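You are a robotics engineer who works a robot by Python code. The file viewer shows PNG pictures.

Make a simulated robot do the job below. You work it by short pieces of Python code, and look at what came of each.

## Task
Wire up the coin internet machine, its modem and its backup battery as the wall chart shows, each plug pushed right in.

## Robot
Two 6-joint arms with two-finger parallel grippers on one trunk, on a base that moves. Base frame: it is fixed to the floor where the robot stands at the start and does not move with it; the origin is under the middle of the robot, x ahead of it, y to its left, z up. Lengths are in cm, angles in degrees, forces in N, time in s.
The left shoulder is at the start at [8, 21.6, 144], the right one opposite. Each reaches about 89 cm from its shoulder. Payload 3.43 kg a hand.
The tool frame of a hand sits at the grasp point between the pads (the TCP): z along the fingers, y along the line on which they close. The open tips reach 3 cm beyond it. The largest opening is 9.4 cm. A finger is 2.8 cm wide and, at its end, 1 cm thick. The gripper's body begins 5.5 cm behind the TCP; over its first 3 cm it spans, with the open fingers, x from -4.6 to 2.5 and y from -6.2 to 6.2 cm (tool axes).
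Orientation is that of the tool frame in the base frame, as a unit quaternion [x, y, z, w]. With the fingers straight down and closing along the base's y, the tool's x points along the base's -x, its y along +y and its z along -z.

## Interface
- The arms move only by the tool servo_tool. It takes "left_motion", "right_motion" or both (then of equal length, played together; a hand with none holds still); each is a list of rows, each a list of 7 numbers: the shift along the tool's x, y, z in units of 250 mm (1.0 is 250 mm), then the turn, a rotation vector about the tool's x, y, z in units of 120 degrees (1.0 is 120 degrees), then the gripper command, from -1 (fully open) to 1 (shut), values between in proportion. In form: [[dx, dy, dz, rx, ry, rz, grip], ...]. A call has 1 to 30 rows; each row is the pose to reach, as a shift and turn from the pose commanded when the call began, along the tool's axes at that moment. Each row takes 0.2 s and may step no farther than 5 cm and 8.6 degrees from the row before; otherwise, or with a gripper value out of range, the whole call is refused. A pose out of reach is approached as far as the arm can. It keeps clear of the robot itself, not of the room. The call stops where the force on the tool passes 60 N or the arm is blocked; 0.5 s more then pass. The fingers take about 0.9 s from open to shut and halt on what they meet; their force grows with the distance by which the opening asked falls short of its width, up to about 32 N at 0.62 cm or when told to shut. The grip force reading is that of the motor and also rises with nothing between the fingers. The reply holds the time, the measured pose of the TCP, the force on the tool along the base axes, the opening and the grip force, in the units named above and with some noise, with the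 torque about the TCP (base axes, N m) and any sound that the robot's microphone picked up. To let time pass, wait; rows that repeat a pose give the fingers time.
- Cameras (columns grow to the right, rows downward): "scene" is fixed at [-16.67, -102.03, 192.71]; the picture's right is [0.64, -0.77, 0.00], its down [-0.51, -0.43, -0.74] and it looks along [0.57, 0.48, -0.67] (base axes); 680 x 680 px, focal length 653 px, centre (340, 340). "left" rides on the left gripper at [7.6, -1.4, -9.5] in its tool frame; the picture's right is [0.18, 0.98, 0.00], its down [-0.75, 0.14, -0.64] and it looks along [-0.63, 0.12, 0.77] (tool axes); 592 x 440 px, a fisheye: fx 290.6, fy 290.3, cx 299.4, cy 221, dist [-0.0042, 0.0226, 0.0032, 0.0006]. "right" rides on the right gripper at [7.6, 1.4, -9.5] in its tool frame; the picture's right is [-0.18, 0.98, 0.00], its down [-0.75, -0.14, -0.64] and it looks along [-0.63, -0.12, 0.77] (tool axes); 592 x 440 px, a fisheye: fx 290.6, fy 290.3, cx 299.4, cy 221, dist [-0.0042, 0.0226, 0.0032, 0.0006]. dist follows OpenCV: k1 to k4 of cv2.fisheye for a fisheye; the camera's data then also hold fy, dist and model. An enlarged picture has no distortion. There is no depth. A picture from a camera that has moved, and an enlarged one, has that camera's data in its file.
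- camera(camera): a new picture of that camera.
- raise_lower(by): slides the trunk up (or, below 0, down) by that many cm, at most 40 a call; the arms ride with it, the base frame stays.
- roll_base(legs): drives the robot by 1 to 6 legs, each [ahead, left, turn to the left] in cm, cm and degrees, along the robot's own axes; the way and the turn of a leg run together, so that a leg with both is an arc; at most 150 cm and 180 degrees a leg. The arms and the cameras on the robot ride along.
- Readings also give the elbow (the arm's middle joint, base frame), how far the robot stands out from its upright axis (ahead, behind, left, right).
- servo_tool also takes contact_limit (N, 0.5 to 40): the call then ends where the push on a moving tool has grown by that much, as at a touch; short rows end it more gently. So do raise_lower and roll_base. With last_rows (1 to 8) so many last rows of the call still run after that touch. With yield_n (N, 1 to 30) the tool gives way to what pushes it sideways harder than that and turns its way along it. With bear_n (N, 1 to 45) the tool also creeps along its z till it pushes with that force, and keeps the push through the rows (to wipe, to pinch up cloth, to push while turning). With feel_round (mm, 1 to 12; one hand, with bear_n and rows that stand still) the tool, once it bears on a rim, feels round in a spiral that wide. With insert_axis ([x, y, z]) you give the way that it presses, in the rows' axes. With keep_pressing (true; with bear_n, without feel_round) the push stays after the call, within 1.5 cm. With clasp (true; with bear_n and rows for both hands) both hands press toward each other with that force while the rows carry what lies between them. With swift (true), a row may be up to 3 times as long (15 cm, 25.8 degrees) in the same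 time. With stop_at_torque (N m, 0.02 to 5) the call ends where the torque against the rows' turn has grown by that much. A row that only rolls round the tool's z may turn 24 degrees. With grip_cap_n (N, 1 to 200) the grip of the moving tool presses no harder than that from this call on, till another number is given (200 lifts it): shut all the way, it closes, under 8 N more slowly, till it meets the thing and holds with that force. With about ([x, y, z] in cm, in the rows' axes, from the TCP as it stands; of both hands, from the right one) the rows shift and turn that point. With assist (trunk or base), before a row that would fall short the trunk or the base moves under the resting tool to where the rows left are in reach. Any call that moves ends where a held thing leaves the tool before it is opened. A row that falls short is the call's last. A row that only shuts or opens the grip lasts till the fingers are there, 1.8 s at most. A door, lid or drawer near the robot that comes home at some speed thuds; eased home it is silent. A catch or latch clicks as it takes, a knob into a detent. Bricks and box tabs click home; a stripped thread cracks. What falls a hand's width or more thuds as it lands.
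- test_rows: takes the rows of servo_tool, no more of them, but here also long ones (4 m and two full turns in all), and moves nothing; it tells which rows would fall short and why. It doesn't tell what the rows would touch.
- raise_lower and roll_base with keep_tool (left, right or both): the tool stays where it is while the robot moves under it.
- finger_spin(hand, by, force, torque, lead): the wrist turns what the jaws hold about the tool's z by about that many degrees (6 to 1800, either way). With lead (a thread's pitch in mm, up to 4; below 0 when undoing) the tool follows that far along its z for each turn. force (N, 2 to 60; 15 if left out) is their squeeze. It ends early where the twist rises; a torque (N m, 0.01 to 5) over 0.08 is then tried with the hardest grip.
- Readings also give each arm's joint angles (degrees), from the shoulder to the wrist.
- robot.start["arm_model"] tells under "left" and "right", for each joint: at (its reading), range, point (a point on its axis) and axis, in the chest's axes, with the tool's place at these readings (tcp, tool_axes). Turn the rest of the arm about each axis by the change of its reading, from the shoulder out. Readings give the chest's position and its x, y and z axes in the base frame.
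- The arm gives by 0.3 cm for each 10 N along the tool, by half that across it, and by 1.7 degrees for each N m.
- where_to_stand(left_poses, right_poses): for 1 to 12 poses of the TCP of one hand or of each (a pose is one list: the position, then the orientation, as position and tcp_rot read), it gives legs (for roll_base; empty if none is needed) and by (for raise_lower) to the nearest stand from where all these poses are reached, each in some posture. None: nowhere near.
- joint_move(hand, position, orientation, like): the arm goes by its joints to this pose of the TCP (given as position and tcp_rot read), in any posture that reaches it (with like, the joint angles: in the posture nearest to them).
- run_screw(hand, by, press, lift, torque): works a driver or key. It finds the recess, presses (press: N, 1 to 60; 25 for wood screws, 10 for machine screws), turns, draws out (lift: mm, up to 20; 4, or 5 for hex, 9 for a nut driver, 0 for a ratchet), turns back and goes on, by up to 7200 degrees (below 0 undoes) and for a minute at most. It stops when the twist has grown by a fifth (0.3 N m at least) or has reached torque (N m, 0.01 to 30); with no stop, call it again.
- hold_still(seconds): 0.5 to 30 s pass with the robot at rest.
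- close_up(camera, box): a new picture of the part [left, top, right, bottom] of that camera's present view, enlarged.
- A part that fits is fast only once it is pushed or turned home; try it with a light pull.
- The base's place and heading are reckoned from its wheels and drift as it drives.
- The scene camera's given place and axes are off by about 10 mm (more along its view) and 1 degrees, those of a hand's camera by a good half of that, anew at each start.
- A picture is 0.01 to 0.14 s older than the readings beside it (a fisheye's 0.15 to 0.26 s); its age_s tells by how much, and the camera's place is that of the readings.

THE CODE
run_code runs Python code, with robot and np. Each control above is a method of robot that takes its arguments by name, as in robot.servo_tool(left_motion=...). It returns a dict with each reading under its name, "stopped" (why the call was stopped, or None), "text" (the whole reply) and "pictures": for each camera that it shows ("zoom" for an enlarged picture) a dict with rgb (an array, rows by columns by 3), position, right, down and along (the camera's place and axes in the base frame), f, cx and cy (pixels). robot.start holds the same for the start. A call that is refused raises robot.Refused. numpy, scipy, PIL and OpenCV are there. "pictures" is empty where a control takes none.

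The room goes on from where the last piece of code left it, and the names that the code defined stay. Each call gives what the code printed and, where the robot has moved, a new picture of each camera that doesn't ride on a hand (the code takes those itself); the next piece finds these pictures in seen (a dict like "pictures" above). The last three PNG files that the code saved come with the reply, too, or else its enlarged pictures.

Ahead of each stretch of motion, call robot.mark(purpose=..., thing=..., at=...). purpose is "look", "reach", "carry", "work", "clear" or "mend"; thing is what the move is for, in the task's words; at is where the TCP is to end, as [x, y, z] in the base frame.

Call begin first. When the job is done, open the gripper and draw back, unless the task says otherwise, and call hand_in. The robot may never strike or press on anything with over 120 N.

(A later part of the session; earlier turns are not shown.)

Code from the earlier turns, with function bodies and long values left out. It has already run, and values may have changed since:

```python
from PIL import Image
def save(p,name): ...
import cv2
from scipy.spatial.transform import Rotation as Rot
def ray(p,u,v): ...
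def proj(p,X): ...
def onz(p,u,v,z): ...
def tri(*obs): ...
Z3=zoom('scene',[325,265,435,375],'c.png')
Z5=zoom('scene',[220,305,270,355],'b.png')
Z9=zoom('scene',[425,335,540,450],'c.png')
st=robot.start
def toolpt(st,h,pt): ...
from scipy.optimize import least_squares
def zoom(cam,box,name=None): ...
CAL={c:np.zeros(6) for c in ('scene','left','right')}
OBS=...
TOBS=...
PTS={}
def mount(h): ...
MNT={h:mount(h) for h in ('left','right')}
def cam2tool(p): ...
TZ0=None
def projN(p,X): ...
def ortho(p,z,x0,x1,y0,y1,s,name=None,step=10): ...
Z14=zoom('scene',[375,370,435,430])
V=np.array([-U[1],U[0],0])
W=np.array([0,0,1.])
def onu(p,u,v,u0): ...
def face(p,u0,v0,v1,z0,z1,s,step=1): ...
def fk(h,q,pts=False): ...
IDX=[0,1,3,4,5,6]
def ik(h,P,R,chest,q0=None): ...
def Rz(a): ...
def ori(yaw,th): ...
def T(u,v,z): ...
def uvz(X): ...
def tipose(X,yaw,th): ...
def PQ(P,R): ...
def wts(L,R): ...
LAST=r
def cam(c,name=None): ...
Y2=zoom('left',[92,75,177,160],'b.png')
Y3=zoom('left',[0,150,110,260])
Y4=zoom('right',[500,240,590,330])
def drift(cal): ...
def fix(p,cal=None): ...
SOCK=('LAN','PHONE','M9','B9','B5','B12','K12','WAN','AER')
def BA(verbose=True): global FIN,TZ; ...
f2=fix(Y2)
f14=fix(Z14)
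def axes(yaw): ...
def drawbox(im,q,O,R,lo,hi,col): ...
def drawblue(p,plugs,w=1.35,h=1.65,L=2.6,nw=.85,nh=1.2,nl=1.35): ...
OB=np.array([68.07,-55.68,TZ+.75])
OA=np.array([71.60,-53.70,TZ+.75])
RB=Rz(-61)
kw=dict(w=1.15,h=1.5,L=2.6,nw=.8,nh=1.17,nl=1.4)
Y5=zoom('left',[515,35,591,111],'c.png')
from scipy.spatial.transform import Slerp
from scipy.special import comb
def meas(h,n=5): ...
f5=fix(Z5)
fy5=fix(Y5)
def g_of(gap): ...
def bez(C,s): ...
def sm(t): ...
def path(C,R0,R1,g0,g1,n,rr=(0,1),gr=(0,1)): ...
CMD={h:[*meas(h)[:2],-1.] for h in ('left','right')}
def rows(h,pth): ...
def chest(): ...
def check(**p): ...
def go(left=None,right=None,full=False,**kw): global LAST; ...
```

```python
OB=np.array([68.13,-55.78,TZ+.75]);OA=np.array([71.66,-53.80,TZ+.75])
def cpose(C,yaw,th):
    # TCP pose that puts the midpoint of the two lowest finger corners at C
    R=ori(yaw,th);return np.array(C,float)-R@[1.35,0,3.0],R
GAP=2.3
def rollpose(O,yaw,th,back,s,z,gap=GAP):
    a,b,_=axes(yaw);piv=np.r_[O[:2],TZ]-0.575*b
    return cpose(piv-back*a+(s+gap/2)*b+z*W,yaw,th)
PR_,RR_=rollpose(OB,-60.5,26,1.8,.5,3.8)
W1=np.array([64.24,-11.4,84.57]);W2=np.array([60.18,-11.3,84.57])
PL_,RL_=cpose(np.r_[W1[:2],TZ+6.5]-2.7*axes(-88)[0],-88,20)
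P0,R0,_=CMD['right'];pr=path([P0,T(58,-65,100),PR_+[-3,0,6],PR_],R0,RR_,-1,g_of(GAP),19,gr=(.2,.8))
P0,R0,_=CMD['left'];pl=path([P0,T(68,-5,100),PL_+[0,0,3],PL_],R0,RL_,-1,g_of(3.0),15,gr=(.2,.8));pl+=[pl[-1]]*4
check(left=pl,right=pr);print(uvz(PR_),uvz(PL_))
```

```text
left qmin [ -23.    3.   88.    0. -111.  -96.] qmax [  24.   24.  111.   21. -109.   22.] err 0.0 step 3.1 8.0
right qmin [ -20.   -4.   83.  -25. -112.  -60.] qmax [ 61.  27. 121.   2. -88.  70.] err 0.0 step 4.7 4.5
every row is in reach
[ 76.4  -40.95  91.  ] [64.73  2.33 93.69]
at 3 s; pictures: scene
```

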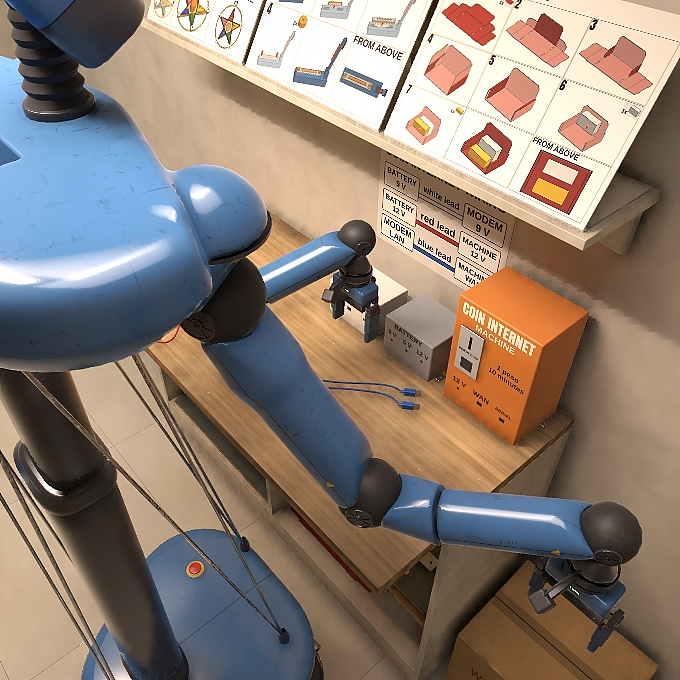

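```python
def mark(p,t,P): robot.mark(purpose=p,thing=t,at=[float(x) for x in P])
mark('reach','blue lead plug',PR_)
go(left=pl,right=pr)
PR2=cam('right');PL2=cam('left')
Image.fromarray(np.hstack([PL2['rgb'],PR2['rgb']])).save('a.png')
def zat(c,X,size,name=None):
    uv=proj(fix(cam(c)),X);return zoom(c,[uv[0]-size/2,uv[1]-size/2,uv[0]+size/2,uv[1]+size/2],name)
Y6=zat('right',OB,150);Image.fromarray(drawblue(Y6,[(OB,Rz(-60.5)),(OA,Rz(-60.5))],w=1.15,h=1.5,L=2.5,nw=.8,nh=1.17,nl=1.3)).save('b.png')
Y7=zat('scene',OB+[0,0,3],110,'c.png')
```

```text
t: 7.2
left joints allow a turn about the tool's z of: [70.0, -260.0]
right joints allow a turn about the tool's z of: [100.0, -240.0] | stopped: None
left uvz [64.86  2.42 93.9 ] dev [0.12 0.09 0.21] [-0.21  0.15 -0.22] F [ 0.05  0.31 -0.2 ] T [-0.03  0.   -0.02] gap 3.01 grip 0.0
right uvz [ 76.26 -40.63  90.79] dev [-0.14  0.32 -0.21] [-0.2  -0.38  0.1 ] F [ 0.37 -0.95  0.1 ] T [-0.01  0.03  0.04] gap 2.39 grip 0.1
at 7 s; pictures: scene, a.png, b.png, c.png
```

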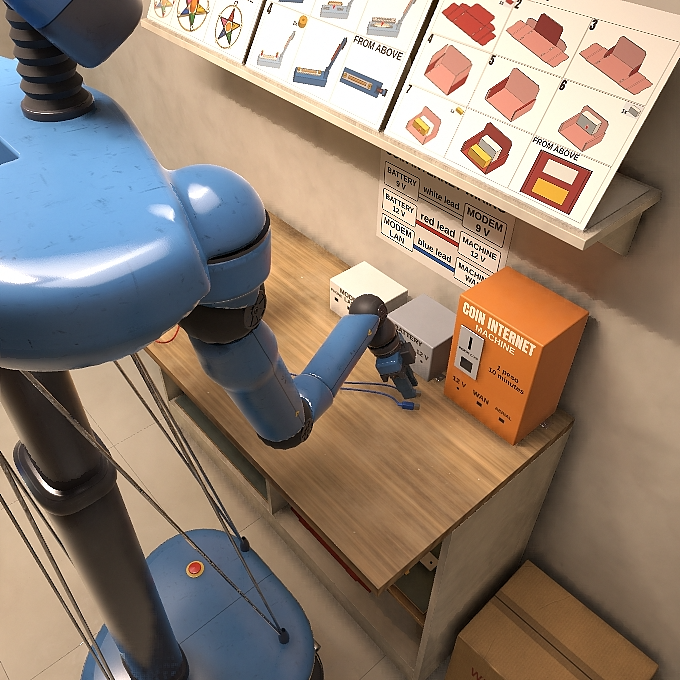

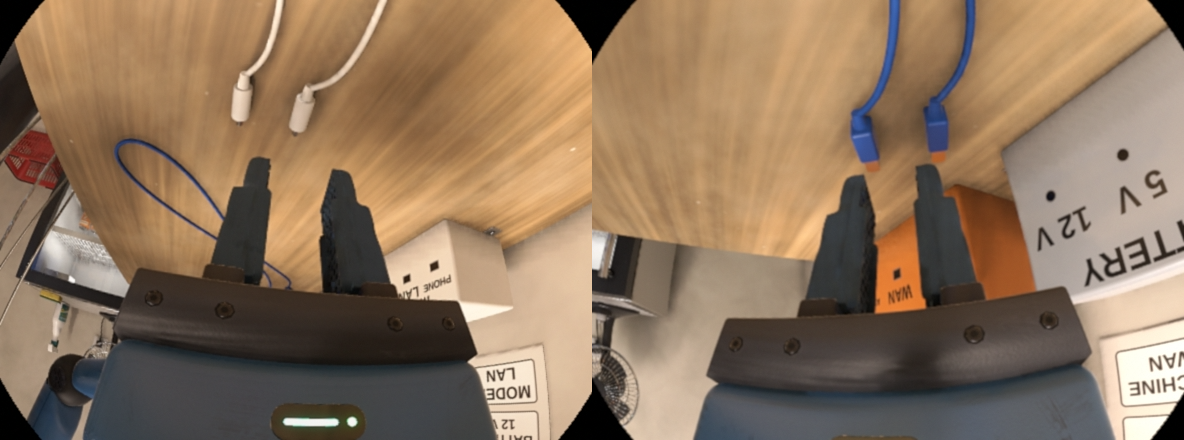

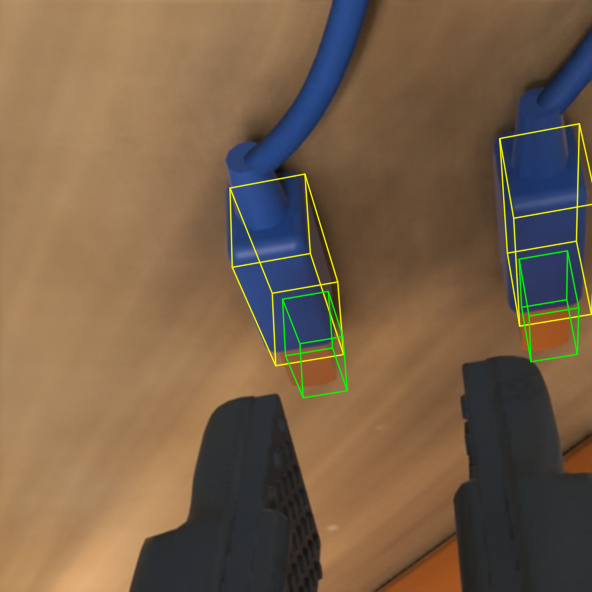

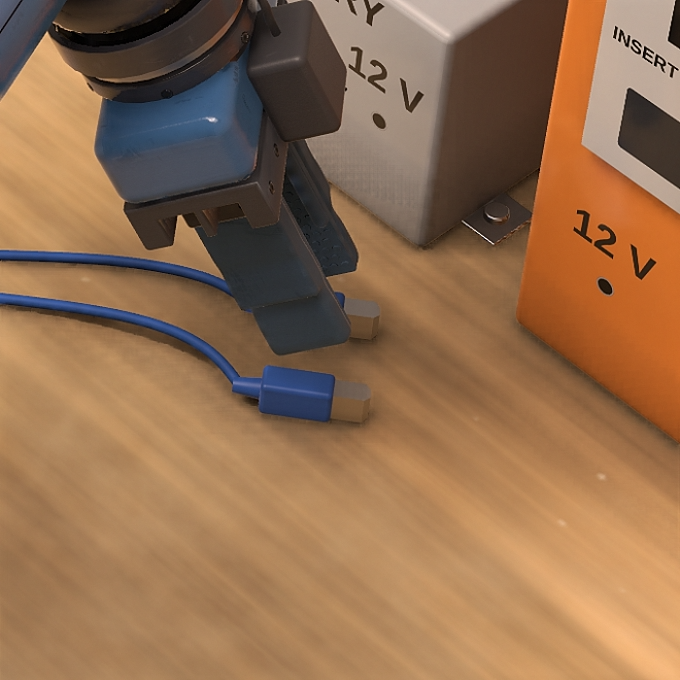

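```python
print(LAST['text'])
Y8=zat('scene',OB+[-4,7,12],130)
im=np.ascontiguousarray(Y8['rgb']).copy();q=fix(Y8);P,R=cam2tool(PR2)
print(PR2['position'],P,R)
drawbox(im,q,P,R,(-4.6,-5.2,-8.5),(2.5,5.2,-5.5),(255,255,0));drawbox(im,q,P,R,(-1.35,-2.2,0),(1.35,-1.2,3),(0,255,0));drawbox(im,q,P,R,(7.1,.9,-10),(8.1,1.9,-9),(255,0,0))
Image.fromarray(im).save('a.png')
```

```text
t: 7.2
left_position: [64.29, -8.88, 93.9]
left_tcp_rot: [0.685, 0.707, -0.123, 0.125]
left_ft_force: [0.1, 0.3, -0.2]
left_wrist_torque: [-0.03, 0.01, -0.02]
left_finger_gap: 3.01
left_grasp_force: 0.0
left_joint angles: [24.1, 2.9, 0.0, 102.7, 20.9, -109.1, -96.2]
left_elbow: [33.26, -9.53, 108.01]
right_position: [68.05, -53.26, 90.79]
right_tcp_rot: [0.49, 0.841, -0.113, 0.198]
right_ft_force: [0.2, -1.0, 0.1]
right_wrist_torque: [0.0, 0.03, 0.04]
right_finger_gap: 2.39
right_grasp_force: 0.1
right_joint angles: [-20.3, 12.6, 0.0, 83.7, -24.7, -87.2, 70.3]
right_elbow: [31.79, -51.39, 109.77]
left joints allow a turn about the tool's z of: [70.0, -260.0]
right joints allow a turn about the tool's z of: [100.0, -240.0]
trunk travel left (down, up): [-77.2, 6.8]
robot x, y, heading: [16.69, -30.87, -9.5]
stands out: [58.1, 38.5, 42.9, 35.5]
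chest position: [16.54, -30.77, 144.09]
chest axes: [[0.9857, -0.1687, -0.0001], [0.1687, 0.9857, 0.0001], [0.0001, -0.0001, 1.0]]
[ 63.83 -42.88  95.93] [ 68.05 -53.16  90.77] [[-0.44  0.87  0.22]
 [ 0.78  0.49 -0.38]
 [-0.44  0.   -0.9 ]]
at 7 s; pictures: a.png
```

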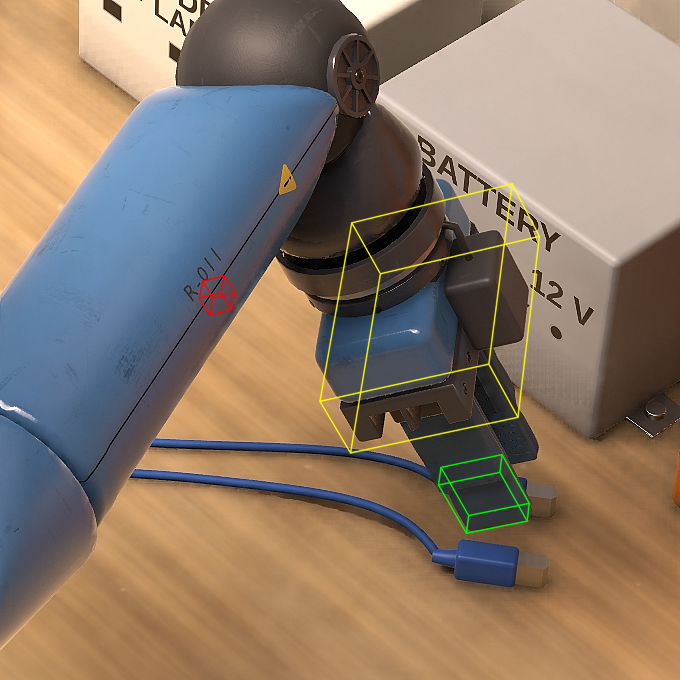

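```python
def gam(im,g=.6): return (255*(np.asarray(im)/255.)**g).astype(np.uint8)
def hole(c,X,size=74,pic=None):
    p=pic or zat(c,X,size);q=fix(p);uv=proj(q,X);g=np.asarray(p['rgb'])[...,0].astype(float)
    u,v=uv.round().astype(int);rad=int(np.linalg.norm(proj(q,X+1.1*V)-uv))+4
    sub=g[max(v-rad,0):v+rad,max(u-rad,0):u+rad];thr=(np.percentile(sub,2)+np.median(sub))/2
    n,lab,stt,cen=cv2.connectedComponentsWithStats((g<thr).astype(np.uint8))
    i=min([j for j in range(1,n) if stt[j,4]>40],key=lambda j:np.linalg.norm(cen[j]-uv))
    print('hole px',cen[i].round(1),'pred',uv.round(1),'size',stt[i,2:4]);return (p,*cen[i])
PTS['B12']=onu(Z3,595,597,84.95);OBS['B12']=[(Z3,595,597)]
ims=[]
for c,n in (('right','B12'),('right','B5'),('right','WAN'),('left','LAN'),('left','PHONE')):
    o=hole(c,PTS[n]);OBS[n].append(o);im=gam(o[0]['rgb']).copy();cv2.drawMarker(im,(int(o[1]),int(o[2])),(0,255,0));ims.append(cv2.resize(im,(296,296)))
Image.fromarray(np.hstack(ims)).save('a.png')
BA(SOCK)
Y9=zat('right',OB,80);Y10=zat('right',OA,80)
Image.fromarray(gam(np.hstack([Y9['rgb'],Y10['rgb']]))).save('b.png')
```

```text
hole px [248.6 304. ] pred [267.5 306.2] size [74 69]
hole px [234.5 323.9] pred [251.5 320.8] size [84 60]
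hole px [293.1 292. ] pred [296.1 285.6] size [592 592]
hole px [263.  275.6] pred [272.4 279.7] size [57 68]
hole px [255.1 271.2] pred [265.8 276.9] size [70 73]
LAN [ 84.83 -12.46  88.77] [0.03, 0.04, 0.02, 0.04]
PHONE [84.82 -7.65 88.81] [0.02, 0.02, 0.04]
M9 [ 84.88 -17.8   88.76] [0.05, 0.03, 0.08]
B9 [ 84.91 -27.5   88.79] [0.01, 0.01, 0.03]
B5 [ 84.93 -32.3   88.77] [0.03, 0.01, 0.03, 0.02]
K12 [ 84.87 -48.15  88.9 ] [0.02, 0.02, 0.06]
WAN [ 84.86 -54.15  88.94] [0.02, 0.03, 0.02, 0.03]
AER [ 84.87 -60.13  88.94] [0.01, 0.02, 0.05]
B12 [ 84.88 -37.13  88.81] [0.02, 0.04]
{'scene': array([-0.58,  0.76,  0.52,  0.52,  0.55, -0.85]), 'left': array([-0.14,  0.29,  0.23,  0.02, -0.26, -0.78]), 'right': array([ 0.16, -0.01, -0.26, -0.15, -0.61, -0.27]), 'D': array([-0.01,  0.  ,  0.09,  0.39, -0.31,  0.  ])} [83.94  1.36  2.98  4.76]
at 7 s; pictures: a.png, b.png
```

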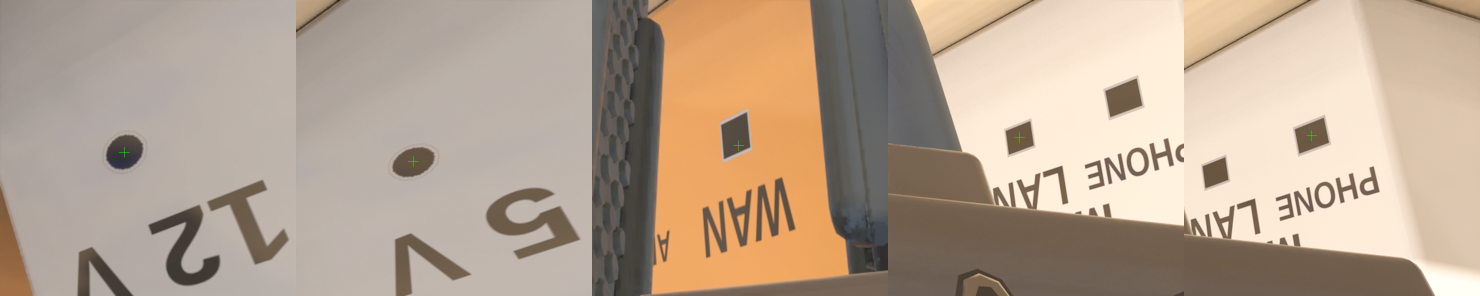

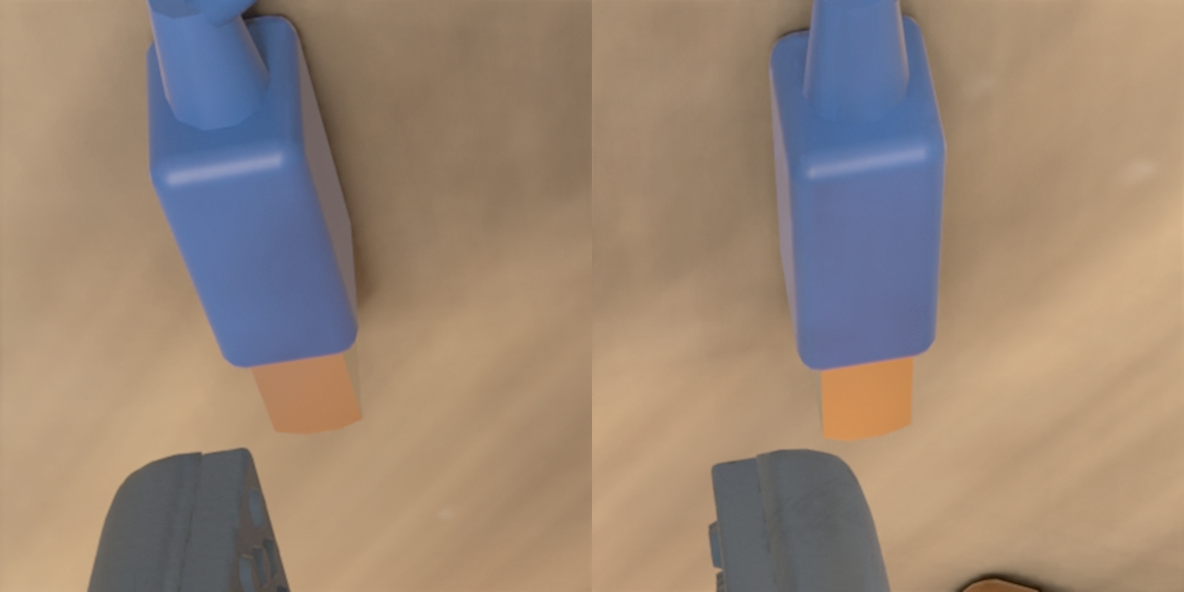

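```python
OBS['WAN'][-1]=(OBS['WAN'][-1][0],288,272)
OBS['Bn']=[(Y2,140,302),(Z14,498,418),(Y9,275,431)];OBS['Bf']=[(Y2,180,337),(Z14,502,386),(Y9,361,419)]
OBS['An']=[(Y2,319,476),(Z14,515,264),(Y10,824-592,438)];OBS['Af']=[(Y2,352,505),(Z14,519,235),(Y10,912-592,425)]
FOBS=[(p,sx,sy,9.4,u,v) for h,p,(sx,sy),u,v in TOBS if p['cam']!='scene']+[(Y9,1,-1,2.39,248,448),(Y10,1,1,2.39,711-592,464)]
SOBS=[(toolpt(st,h,[sx*1.35,sy*4.7,3]),True,p,u,v) for h,p,(sx,sy),u,v in TOBS if p['cam']=='scene']
def intool(p,cal=None):
    c,M=MNT[p['cam']];q=dict(p);q['position']=c;q['right'],q['down'],q['along']=M.T;q['old']=False;return fix(q,cal)
def BA(verbose=True):
    global TZ,FIN
    names=list(OBS)
    x0=np.concatenate([CAL['scene'],CAL['left'],CAL['right'],[TZ,1.35,3.0,0],CAL['D']]+[PTS[n] if n in PTS else tri(*[(fix(p),u,v) for p,u,v in OBS[n]])[0] for n in names])
    def res(x,show=False):
        cal={'scene':x[:6],'left':x[6:12],'right':x[12:18],'D':x[22:28]}; tz,a,L,g=x[18:22]
        r=list(x[:3]/0.7)+list(x[3:6]/np.array([.7,.7,1.5]))+list(x[6:9]/.5)+list(x[9:12]/.45)+list(x[12:15]/.5)+list(x[15:18]/.45)+list(x[22:28]/[.03,.03,1,1.5,1.5,.05])
        r+=[(a-1.35)/.1,(L-3)/.1,g/.08]
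        if TZ0: r.append((tz-TZ0)/0.05)
        C={}
        def e(q,X,u,v,s0,s1):
            o,d=ray(q,u,v);w=X-o;dist=np.linalg.norm(w);w=w-d*(w@d)
            return w/np.hypot(s0,dist*s1),np.linalg.norm(w)
        def F(p):
            if id(p) not in C: C[id(p)]=fix(p,cal)
            return C[id(p)]
        zs=[]
        for i,n in enumerate(names):
            X=x[28+3*i:31+3*i];es=[]
            for p,u,v in OBS[n]:
                w,m=e(F(p),X,u,v,*((.03,.0003) if p['cam']=='scene' else (.07,.0012))); r+=list(w);es.append(round(float(m),2))
            if n.startswith('T_'): r.append((X[2]-tz)/0.04)
            if n in SOCK: zs.append(X[2])
            if show and (verbose is True or n in verbose): print(n,uvz(X),es)
        r+=list((np.array(zs)-np.mean(zs))/.03)
        for p,sx,sy,gap,u,v in FOBS:
            w,m=e(intool(p,cal),np.array([sx*a,sy*(gap/2+g),L]),u,v,.03,0);r+=list(w)
            if show: print(round(m,2),end=' ')
        R,t=drift(cal)
        for X,old,p,u,v in SOBS: r+=list(e(F(p),R@X+t if old else X,u,v,.12,0)[0])
        return np.array(r)
    s=least_squares(res,x0,loss='soft_l1',f_scale=2);x=s.x
    CAL.update({'scene':x[:6],'left':x[6:12],'right':x[12:18],'D':x[22:28]});TZ=x[18];FIN=x[19:22]
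    for i,n in enumerate(names): PTS[n]=x[28+3*i:31+3*i]
    if verbose: res(x,True); print({c:v.round(2) for c,v in CAL.items()},x[18:22].round(2))
BA(SOCK+('Bn','Bf','An','Af'))
for nm,p,pts in (('B',Y9,[(275,431),(361,419),(252,367),(343,355),(226,168)]),('A',Y10,[(232,438),(320,425),(231,369),(321,357),(276,162)])):
    q=fix(p);N=[onz(q,*x,TZ+1.33) for x in pts[:4]];rear=onz(q,*pts[4],TZ+1.45);tip=(N[0]+N[1])/2;d=tip-rear
    yaw=np.degrees(np.arctan2(d[1],d[0]));print(nm,tip,yaw,np.linalg.norm(d),'O',tip-1.1*axes(yaw)[0])
print(OB,OA)
```

```text
LAN [ 84.81 -12.49  88.73] [0.05, 0.01, 0.01, 0.04]
PHONE [84.83 -7.68 88.74] [0.03, 0.02, 0.02]
M9 [ 84.84 -17.84  88.73] [0.07, 0.05, 0.1]
B9 [ 84.87 -27.52  88.73] [0.05, 0.02, 0.05]
B5 [ 84.87 -32.33  88.73] [0.09, 0.02, 0.05, 0.02]
K12 [ 84.85 -48.15  88.74] [0.03, 0.05, 0.07]
WAN [ 84.85 -54.14  88.74] [0.02, 0.09, 0.05, 0.07]
AER [ 84.86 -60.12  88.75] [0.02, 0.1, 0.04]
B12 [ 84.84 -37.15  88.73] [0.0, 0.01]
Bn [ 77.1  -44.28  85.11] [0.04, 0.02, 0.06]
Bf [ 77.72 -43.76  85.11] [0.02, 0.04, 0.06]
An [ 80.27 -41.7   85.11] [0.04, 0.01, 0.06]
Af [ 80.9  -41.2   85.09] [0.01, 0.02, 0.04]
0.02 0.01 0.01 0.01 0.02 0.01 0.0 0.01 0.03 0.02 {'scene': array([-0.67,  0.69,  0.57,  0.7 ,  0.4 , -0.82]), 'left': array([-0.1 ,  0.31,  0.3 ,  0.01, -0.29, -0.72]), 'right': array([ 0.14, -0.06, -0.34, -0.12, -0.65, -0.2 ]), 'D': array([-0.01, -0.01, -0.06,  0.42, -0.15,  0.03])} [83.85  1.36  3.04  0.06]
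B [ 68.49 -56.64  85.18] -62.03975825794246 3.5713579783311316 O [ 67.98 -55.67  85.18]
A [ 72.04 -54.69  85.18] -60.87303130781405 3.5938237544583074 O [ 71.5  -53.73  85.18]
[ 68.13 -55.78  84.66] [ 71.66 -53.8   84.66]
at 7 s; pictures: none, as the robot has not moved
```

```python
def rebase(h):
    P,R=cam2tool(cam(h));P2=np.array(LAST[h+'_position']);R2=Rot.from_quat(LAST[h+'_tcp_rot']).as_matrix()
    CMD[h]=[(P+P2)/2,Rot.from_matrix(np.array([R,R2])).mean().as_matrix(),CMD[h][2]]
rebase('right');rebase('left')
OB=np.array([68.02,-55.72,TZ+.75]);OA=np.array([71.55,-53.77,TZ+.75]);YB=-61
g=CMD['right'][2]
pr=[(*rollpose(OB,YB,26,1.8,.45,z,2.4),g) for z in [3.35,2.9,2.45,2.1,1.9,1.8]+list(np.arange(1.73,1.2,-.06))]
mark('reach','blue lead plug',rollpose(OB,YB,26,1.8,.45,1.5,2.4)[0])
go(right=pr,contact_limit=2.0)
def corner(h,P=None,R=None):
    if P is None: P,R=cam2tool(cam(h))
    return P+R@[1.35,0,3]
def sz(O,yaw,C,gap):
    a,b,_=axes(yaw);d=C-np.r_[O[:2],TZ];return np.array([-d@a,d@b+.575-gap/2,d[2]])
print(sz(OB,YB,corner('right'),2.4),sz(OB,YB,corner('right',*CMD['right'][:2]),2.4))
def look(h,X,s1=150,s2=100,name='a.png'):
    a=zat(h,X,s1);b=zat('scene',X,s2)
    Image.fromarray(gam(np.hstack([cv2.resize(a['rgb'],(592,592)),cv2.resize(b['rgb'],(592,592))]),.7)).save(name);return a,b
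look('right',OB,150,70);
```

```text
t: 10.2
right joints allow a turn about the tool's z of: [100.0, -240.0]
stopped in row 13 (right hand): the force on the tool changed by as much as was asked; the commanded pose now lies on the row's line, as far along as the tool got | stopped: stopped in row 13 (right hand): the force on the tool changed by as much as was asked; the commanded pose now lies on the row's line, as far along as the tool got
right uvz [ 76.31 -41.14  88.85] dev [ 0.01 -0.24  0.46] [-0.03  0.43  0.15] F [-0.07 -1.33  0.8 ] T [-0.03 -0.02  0.  ] gap 2.44 grip 0.4
[1.65 0.34 1.6 ] [1.62 0.29 1.71]
at 10 s; pictures: scene, a.png
```

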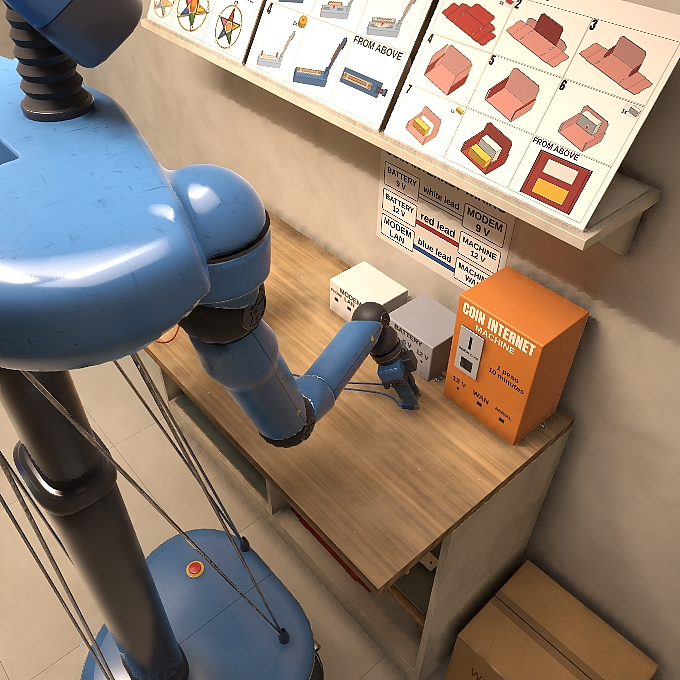

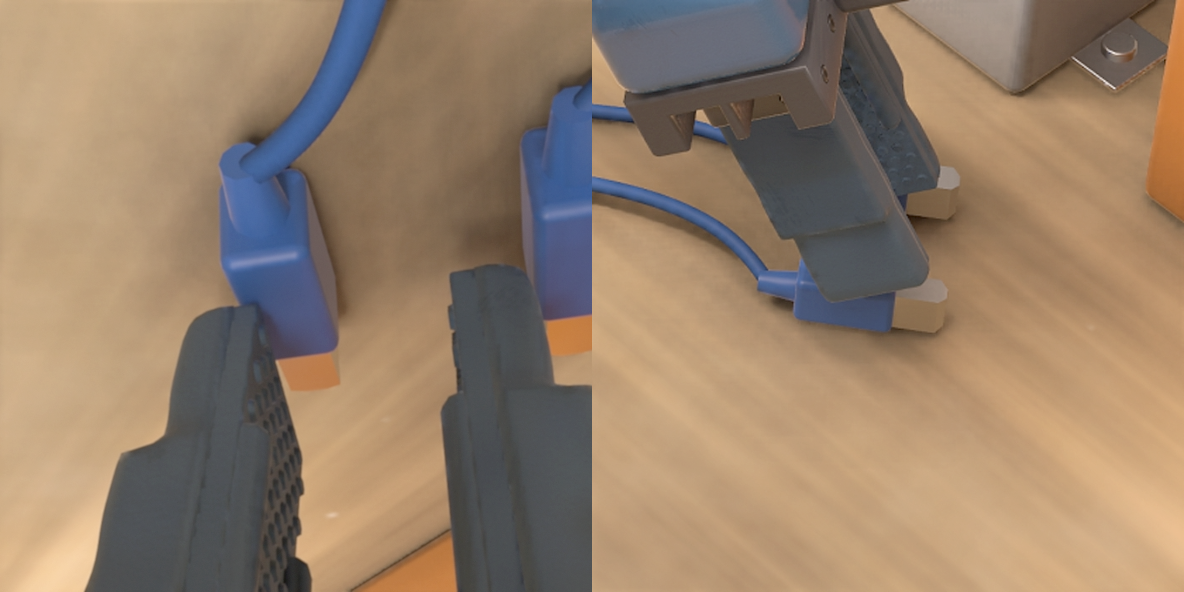

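```python
def rollpath(h,yaw,s0,back0,gap):
    P0,R0,g=CMD[h];a,b,_=axes(yaw);r=np.hypot(s0,1.5);a0=np.arctan2(s0,1.5);L=[]
    for al,pre in ((0,.12),(6,.14),(16,.14),(28,.13),(41,.11),(54,.08)):
        t=a0-np.radians(al);L.append((back0,(r-pre)*np.sin(t),(r-pre)*np.cos(t)))
    se=-.75-gap/2
    L+=[(back0,-1.4,.85),(back0+.3*(2.65-back0),-1.8,.6),(back0+.8*(2.65-back0),se,.4),(2.65,se,.3)]
    return [(P0-(bk-back0)*a+(s-s0)*b+(z-1.5)*W,R0,g) for bk,s,z in L]
rebase('right')
pr=rollpath('right',YB,.3,1.65,2.4)
mark('work','blue lead plug',pr[-1][0]);go(right=pr)
Ya,Yb=look('right',OB-1.3*axes(YB)[1],150,70);
```

```text
t: 12.7
right joints allow a turn about the tool's z of: [100.0, -240.0] | stopped: None
right uvz [ 73.89 -41.86  87.49] dev [-0.05 -0.11 -0.1 ] [ 0.06 -0.15  0.1 ] F [0.14 0.94 0.4 ] T [ 0.01 -0.04  0.  ] gap 2.4 grip 0.2
at 13 s; pictures: scene, a.png
```

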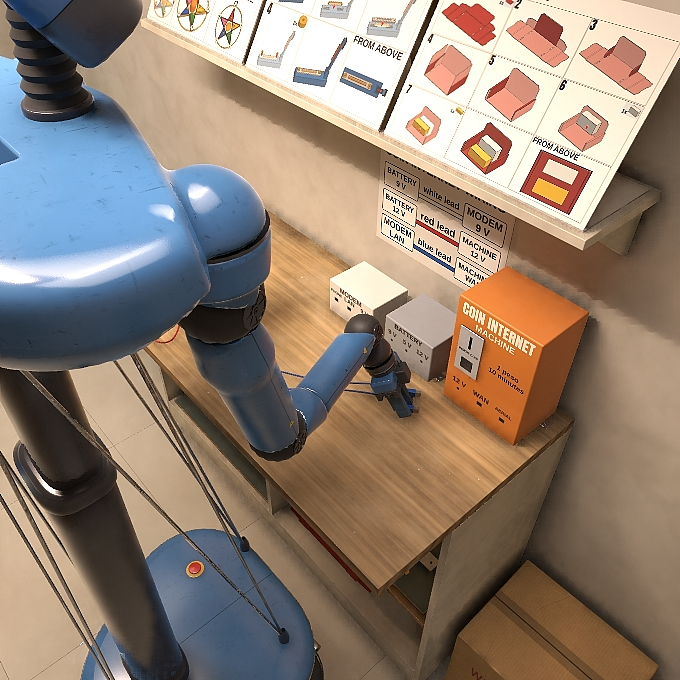

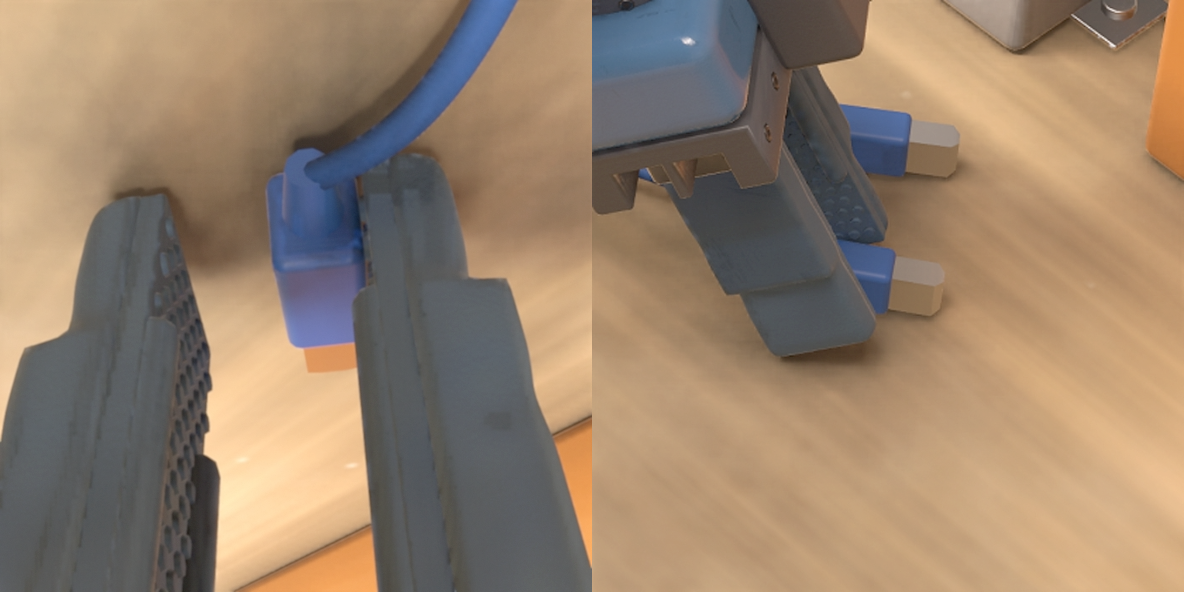

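```python
Ya=zat('right',OB-.9*axes(YB)[1]-.8*axes(YB)[0],100);q=fix(Ya)
def blueO(p,l,r,rear):
    q=fix(p);tip=(onz(q,*l,TZ+1.33)+onz(q,*r,TZ+1.33))/2;d=tip-onz(q,*rear,TZ+1.45);yaw=np.degrees(np.arctan2(d[1],d[0]))
    O=tip-1.1*axes(yaw)[0];O[2]=TZ+.75;return O,yaw
BK=dict(w=1.15,h=1.5,L=2.5,nw=.8,nh=1.17,nl=1.3)
O1=OB-.8*axes(YB)[1]
Image.fromarray(gam(np.hstack([drawblue(Ya,[(O1,Rz(YB))],**BK),cv2.resize(drawblue(Yb,[(O1,Rz(YB)),(OA,Rz(YB))],**BK),(592,592))]),.7)).save('a.png')
print(sz(OB,YB,corner('right'),2.4))
qt=intool(PR2)
def onx(q,u,v,x):
    o,d=ray(q,u,v);return o+d*(x-o[0])/d[0]
print('body corners',[onx(qt,u-592,v,2.5) for u,v in ((726,319),(708,376),(1066,287),(1090,352))])
```

```text
[ 2.65 -1.93  0.37]
body corners [array([ 2.5 , -4.47, -5.61]), array([ 2.5 , -4.39, -7.4 ]), array([ 2.5 ,  4.61, -5.61]), array([ 2.5 ,  4.53, -7.36])]
at 13 s; pictures: a.png
```

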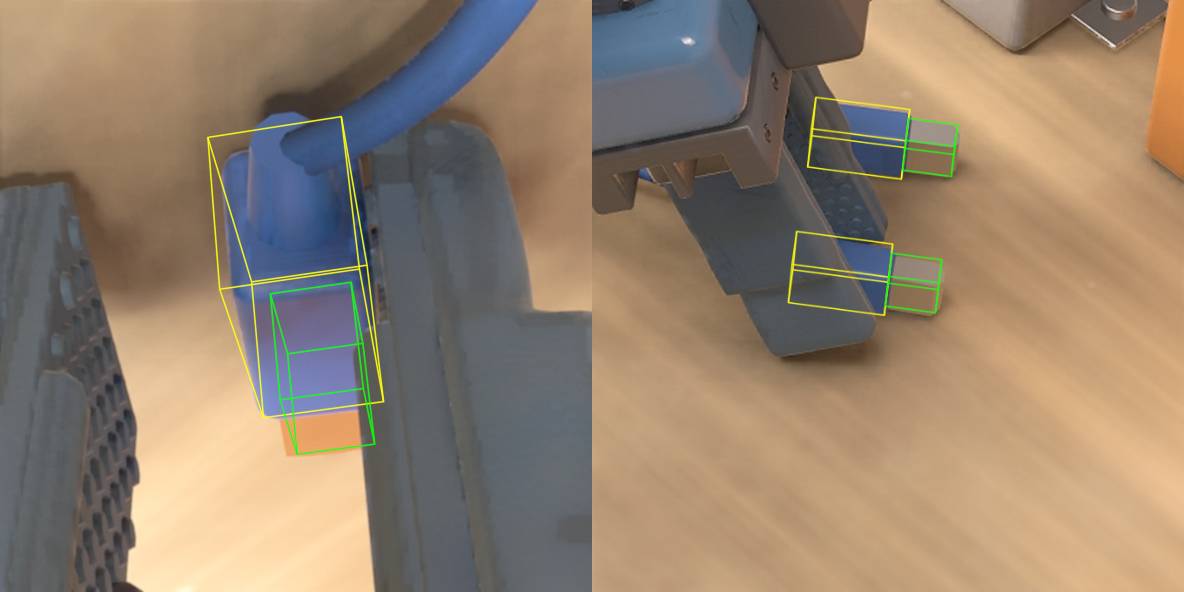

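```python
OB1=OB-.83*axes(YB)[1];rebase('right');g=CMD['right'][2]
L=[(2.6,-.9,.6),(2.4,-.65,1.2),(2.1,-.35,1.85),(1.8,.2,2.15),(1.6,.52,2.1),(1.55,.55,1.9)]+[(1.55,.55,z) for z in np.arange(1.8,1.1,-.07)]
pr=[(*rollpose(OB1,YB,26,*x,2.4),g) for x in L]
mark('mend','blue lead plug',rollpose(OB1,YB,26,1.55,.55,1.5,2.4)[0])
go(right=pr,contact_limit=2.5);rebase('right')
print(sz(OB1,YB,corner('right',*CMD['right'][:2]),2.4))
look('right',OB1,150,70);
```

```text
t: 16.2
right joints allow a turn about the tool's z of: [100.0, -240.0]
stopped in row 13 (right hand): the force on the tool changed by as much as was asked; the commanded pose now lies on the row's line, as far along as the tool got | stopped: stopped in row 13 (right hand): the force on the tool changed by as much as was asked; the commanded pose now lies on the row's line, as far along as the tool got
right uvz [ 75.89 -41.55  88.8 ] dev [-0.    0.01  0.49] [0.21 0.13 0.08] F [-0.08 -0.12  1.4 ] T [-0.04  0.01 -0.02] gap 2.39 grip 0.0
[1.61 0.56 1.63]
at 16 s; pictures: scene, a.png
```

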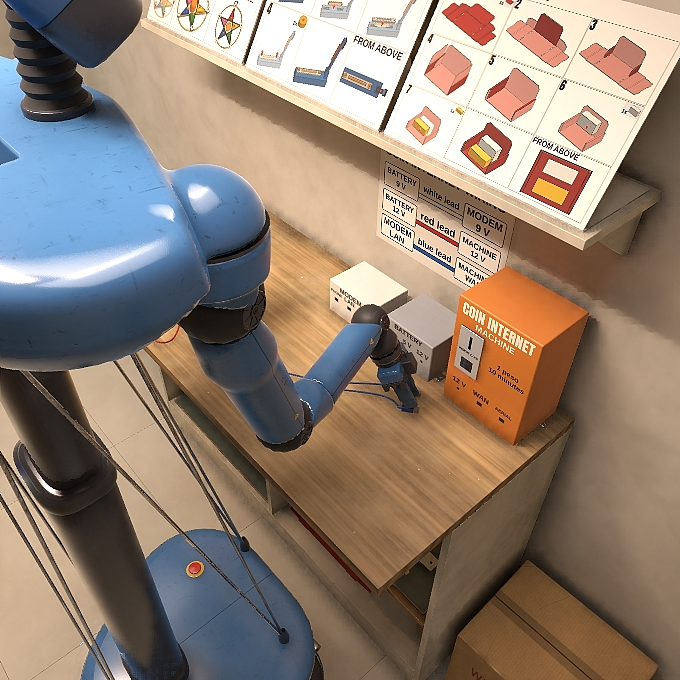

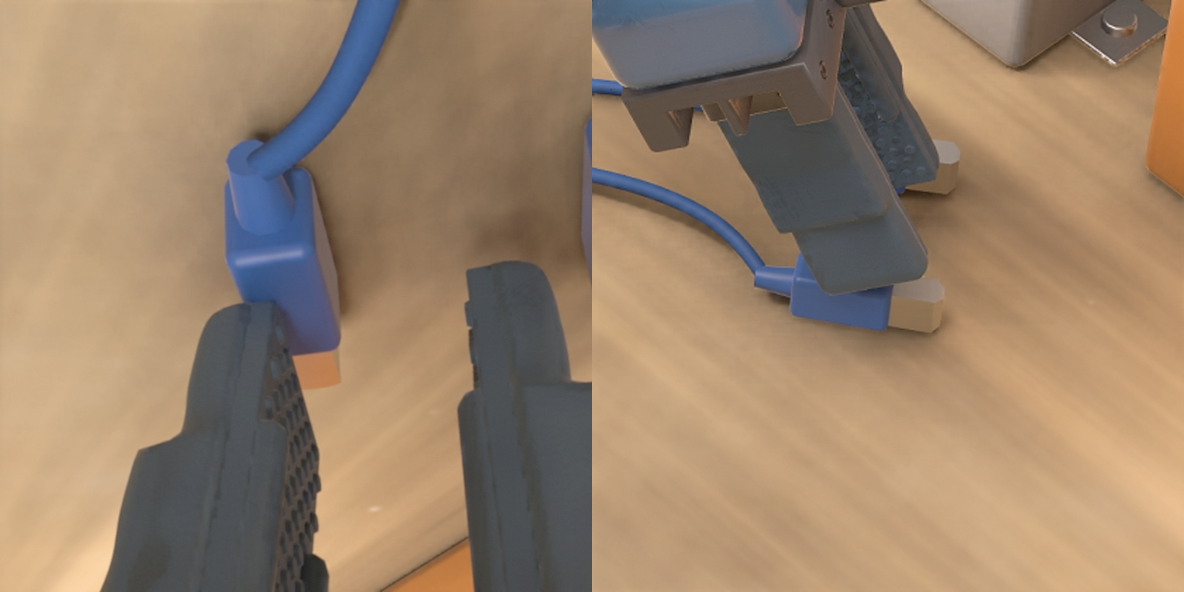

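```python
P0,R0,g=CMD['right'];a,b,_=axes(YB);s0=.55;r_=np.hypot(s0,1.5);a0=np.arctan2(s0,1.5);PC=P0.copy()
def arcpose(al,pre): t=a0-np.radians(al);return (PC+((r_-pre)*np.sin(t)-s0)*b+((r_-pre)*np.cos(t)-1.5)*W,R0,g)
pr=[arcpose(al,.06) for al in (0,5,14,25,36,46,52)]
mark('work','blue lead plug',pr[-1][0])
go(right=pr,bear_n=3.0,insert_axis=[float(x) for x in R0.T@[0,0,-1]],keep_pressing=True);rebase('right')
print(sz(OB1,YB,corner('right',*CMD['right'][:2]),2.4))
look('right',OB1-.7*b,150,70);
```

```text
t: 18.0
right joints allow a turn about the tool's z of: [100.0, -240.0] | stopped: None
right uvz [ 74.96 -42.61  88.6 ] dev [ 0.15 -0.23  0.03] [ 0.16  0.13 -0.05] F [-0.94  0.14  0.4 ] T [ 0.01 -0.04  0.02] gap 2.39 grip 0.0
[ 1.44 -0.74  1.49]
at 18 s; pictures: scene, a.png
```

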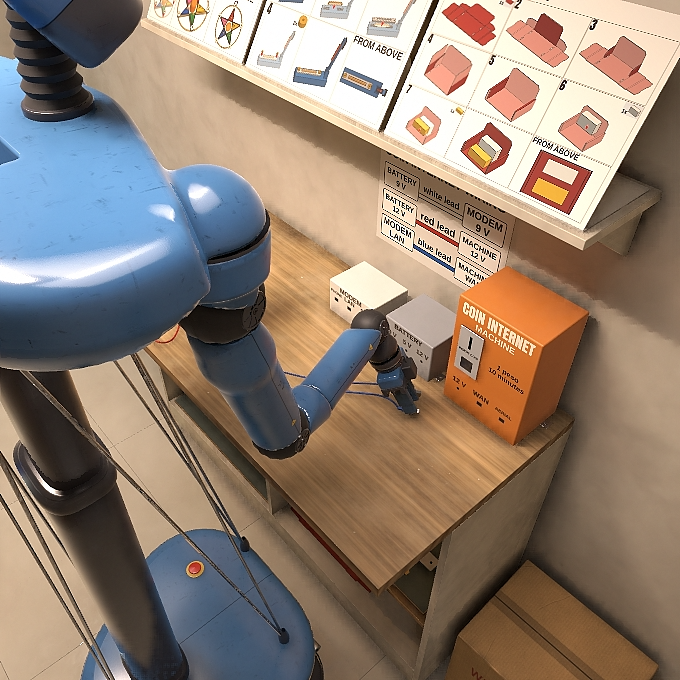

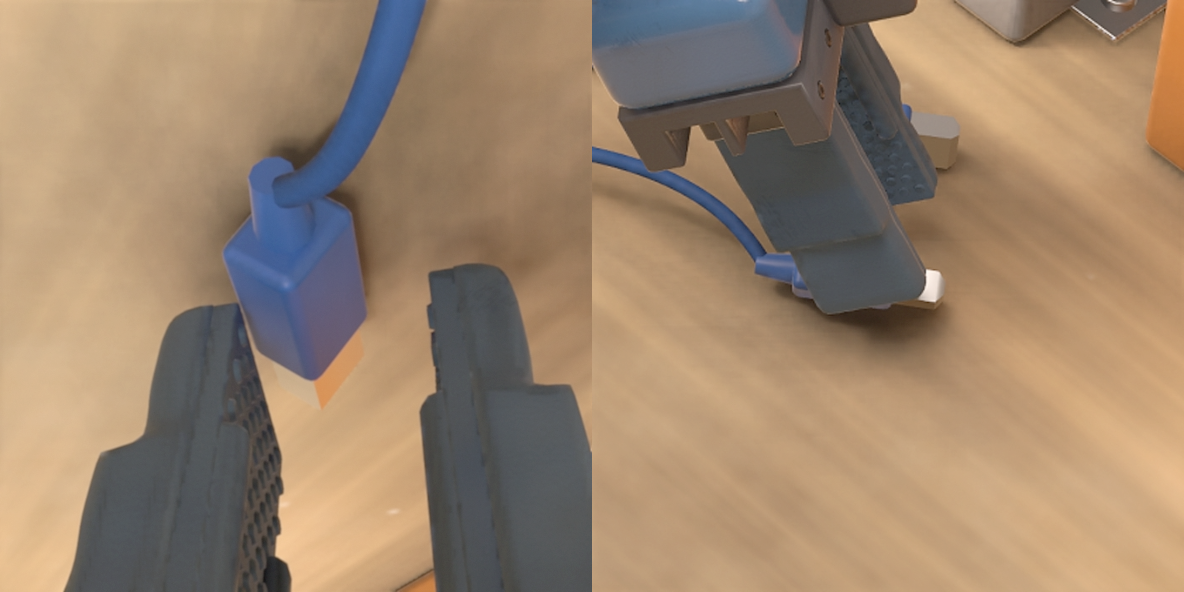

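```python
Yc=zat('right',OB1-.7*b,150);q=fix(Yc)
def plugR(yaw,roll,pitch=0): return Rz(yaw)@Rot.from_euler('y',pitch,degrees=True).as_matrix()@Rot.from_euler('x',roll,degrees=True).as_matrix()
e=.05
mp=[((-2.5+e,-.575+e,.75-e),(223,250)),((-2.5+e,.575-e,.75-e),(289,285)),((-2.5+e,.575-e,-.75+e),(350,210)),((-e,.575-e,.75-e),(314,380)),((-e,.575-e,-.75+e),(366,316)),((1.1,.4,.585),(320,409))]
def f(x):
    R=plugR(x[2],x[3]);O=np.array([x[0],x[1],TZ+.1+.75*abs(R[2,2])+.575*abs(R[2,1])])
    return np.concatenate([proj(q,O+R@m)-uv for m,uv in mp])
s=least_squares(f,[OB1[0]-.6,OB1[1]-.4,YB,48]);print(s.x,s.fun)
R=plugR(*s.x[2:]);O=np.array([*s.x[:2],TZ+.1+.75*abs(R[2,2])+.575*abs(R[2,1])])
P,Rt=cam2tool(Yc);print('finger corner in plug frame',R.T@(P+Rt@[1.36,-1.2,3.04]-O),'plug centre s',(O-OB1)@b+.575)
Image.fromarray(gam(drawblue(Yc,[(O,R)],**BK))).save('a.png')
```

```text
[ 66.85 -56.53 -64.54  39.76] [-0.69  1.15 -0.92  2.3   2.73 -1.32 -1.78  2.05  1.28 -4.04 -0.68  0.07]
finger corner in plug frame [-1.61 -0.3   0.8 ] plug centre s -0.013462348683140446
at 18 s; pictures: a.png
```

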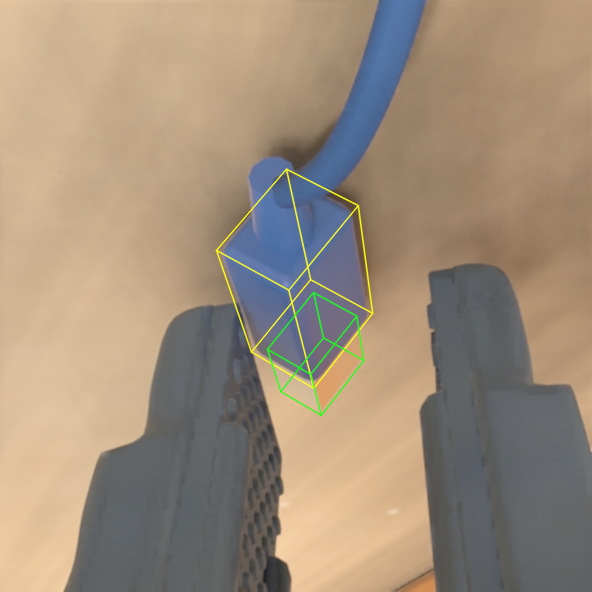

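```python
P0,R0,g=CMD['right']
pr=[(P0+(s_+.74)*b+(z-1.35)*W,R0,g) for s_,z in ((-.78,1.2),(-.87,.98),(-.98,.74),(-1.1,.5),(-1.2,.32),(-1.25,.25))]
mark('work','blue lead plug',pr[-1][0])
go(right=pr);rebase('right')
print(sz(OB1,YB,corner('right',*CMD['right'][:2]),2.4))
Yc,Yd=look('right',OB1-1.0*b,150,70);
```

```text
t: 19.5
right joints allow a turn about the tool's z of: [100.0, -240.0] | stopped: None
right uvz [ 74.46 -42.88  87.4 ] dev [-0.11 -0.08 -0.12] [-0.05 -0.07  0.18] F [-0.27  0.36 -0.4 ] T [0.05 0.01 0.  ] gap 2.39 grip 0.1
[ 1.5  -1.27  0.33]
at 20 s; pictures: scene, a.png
```

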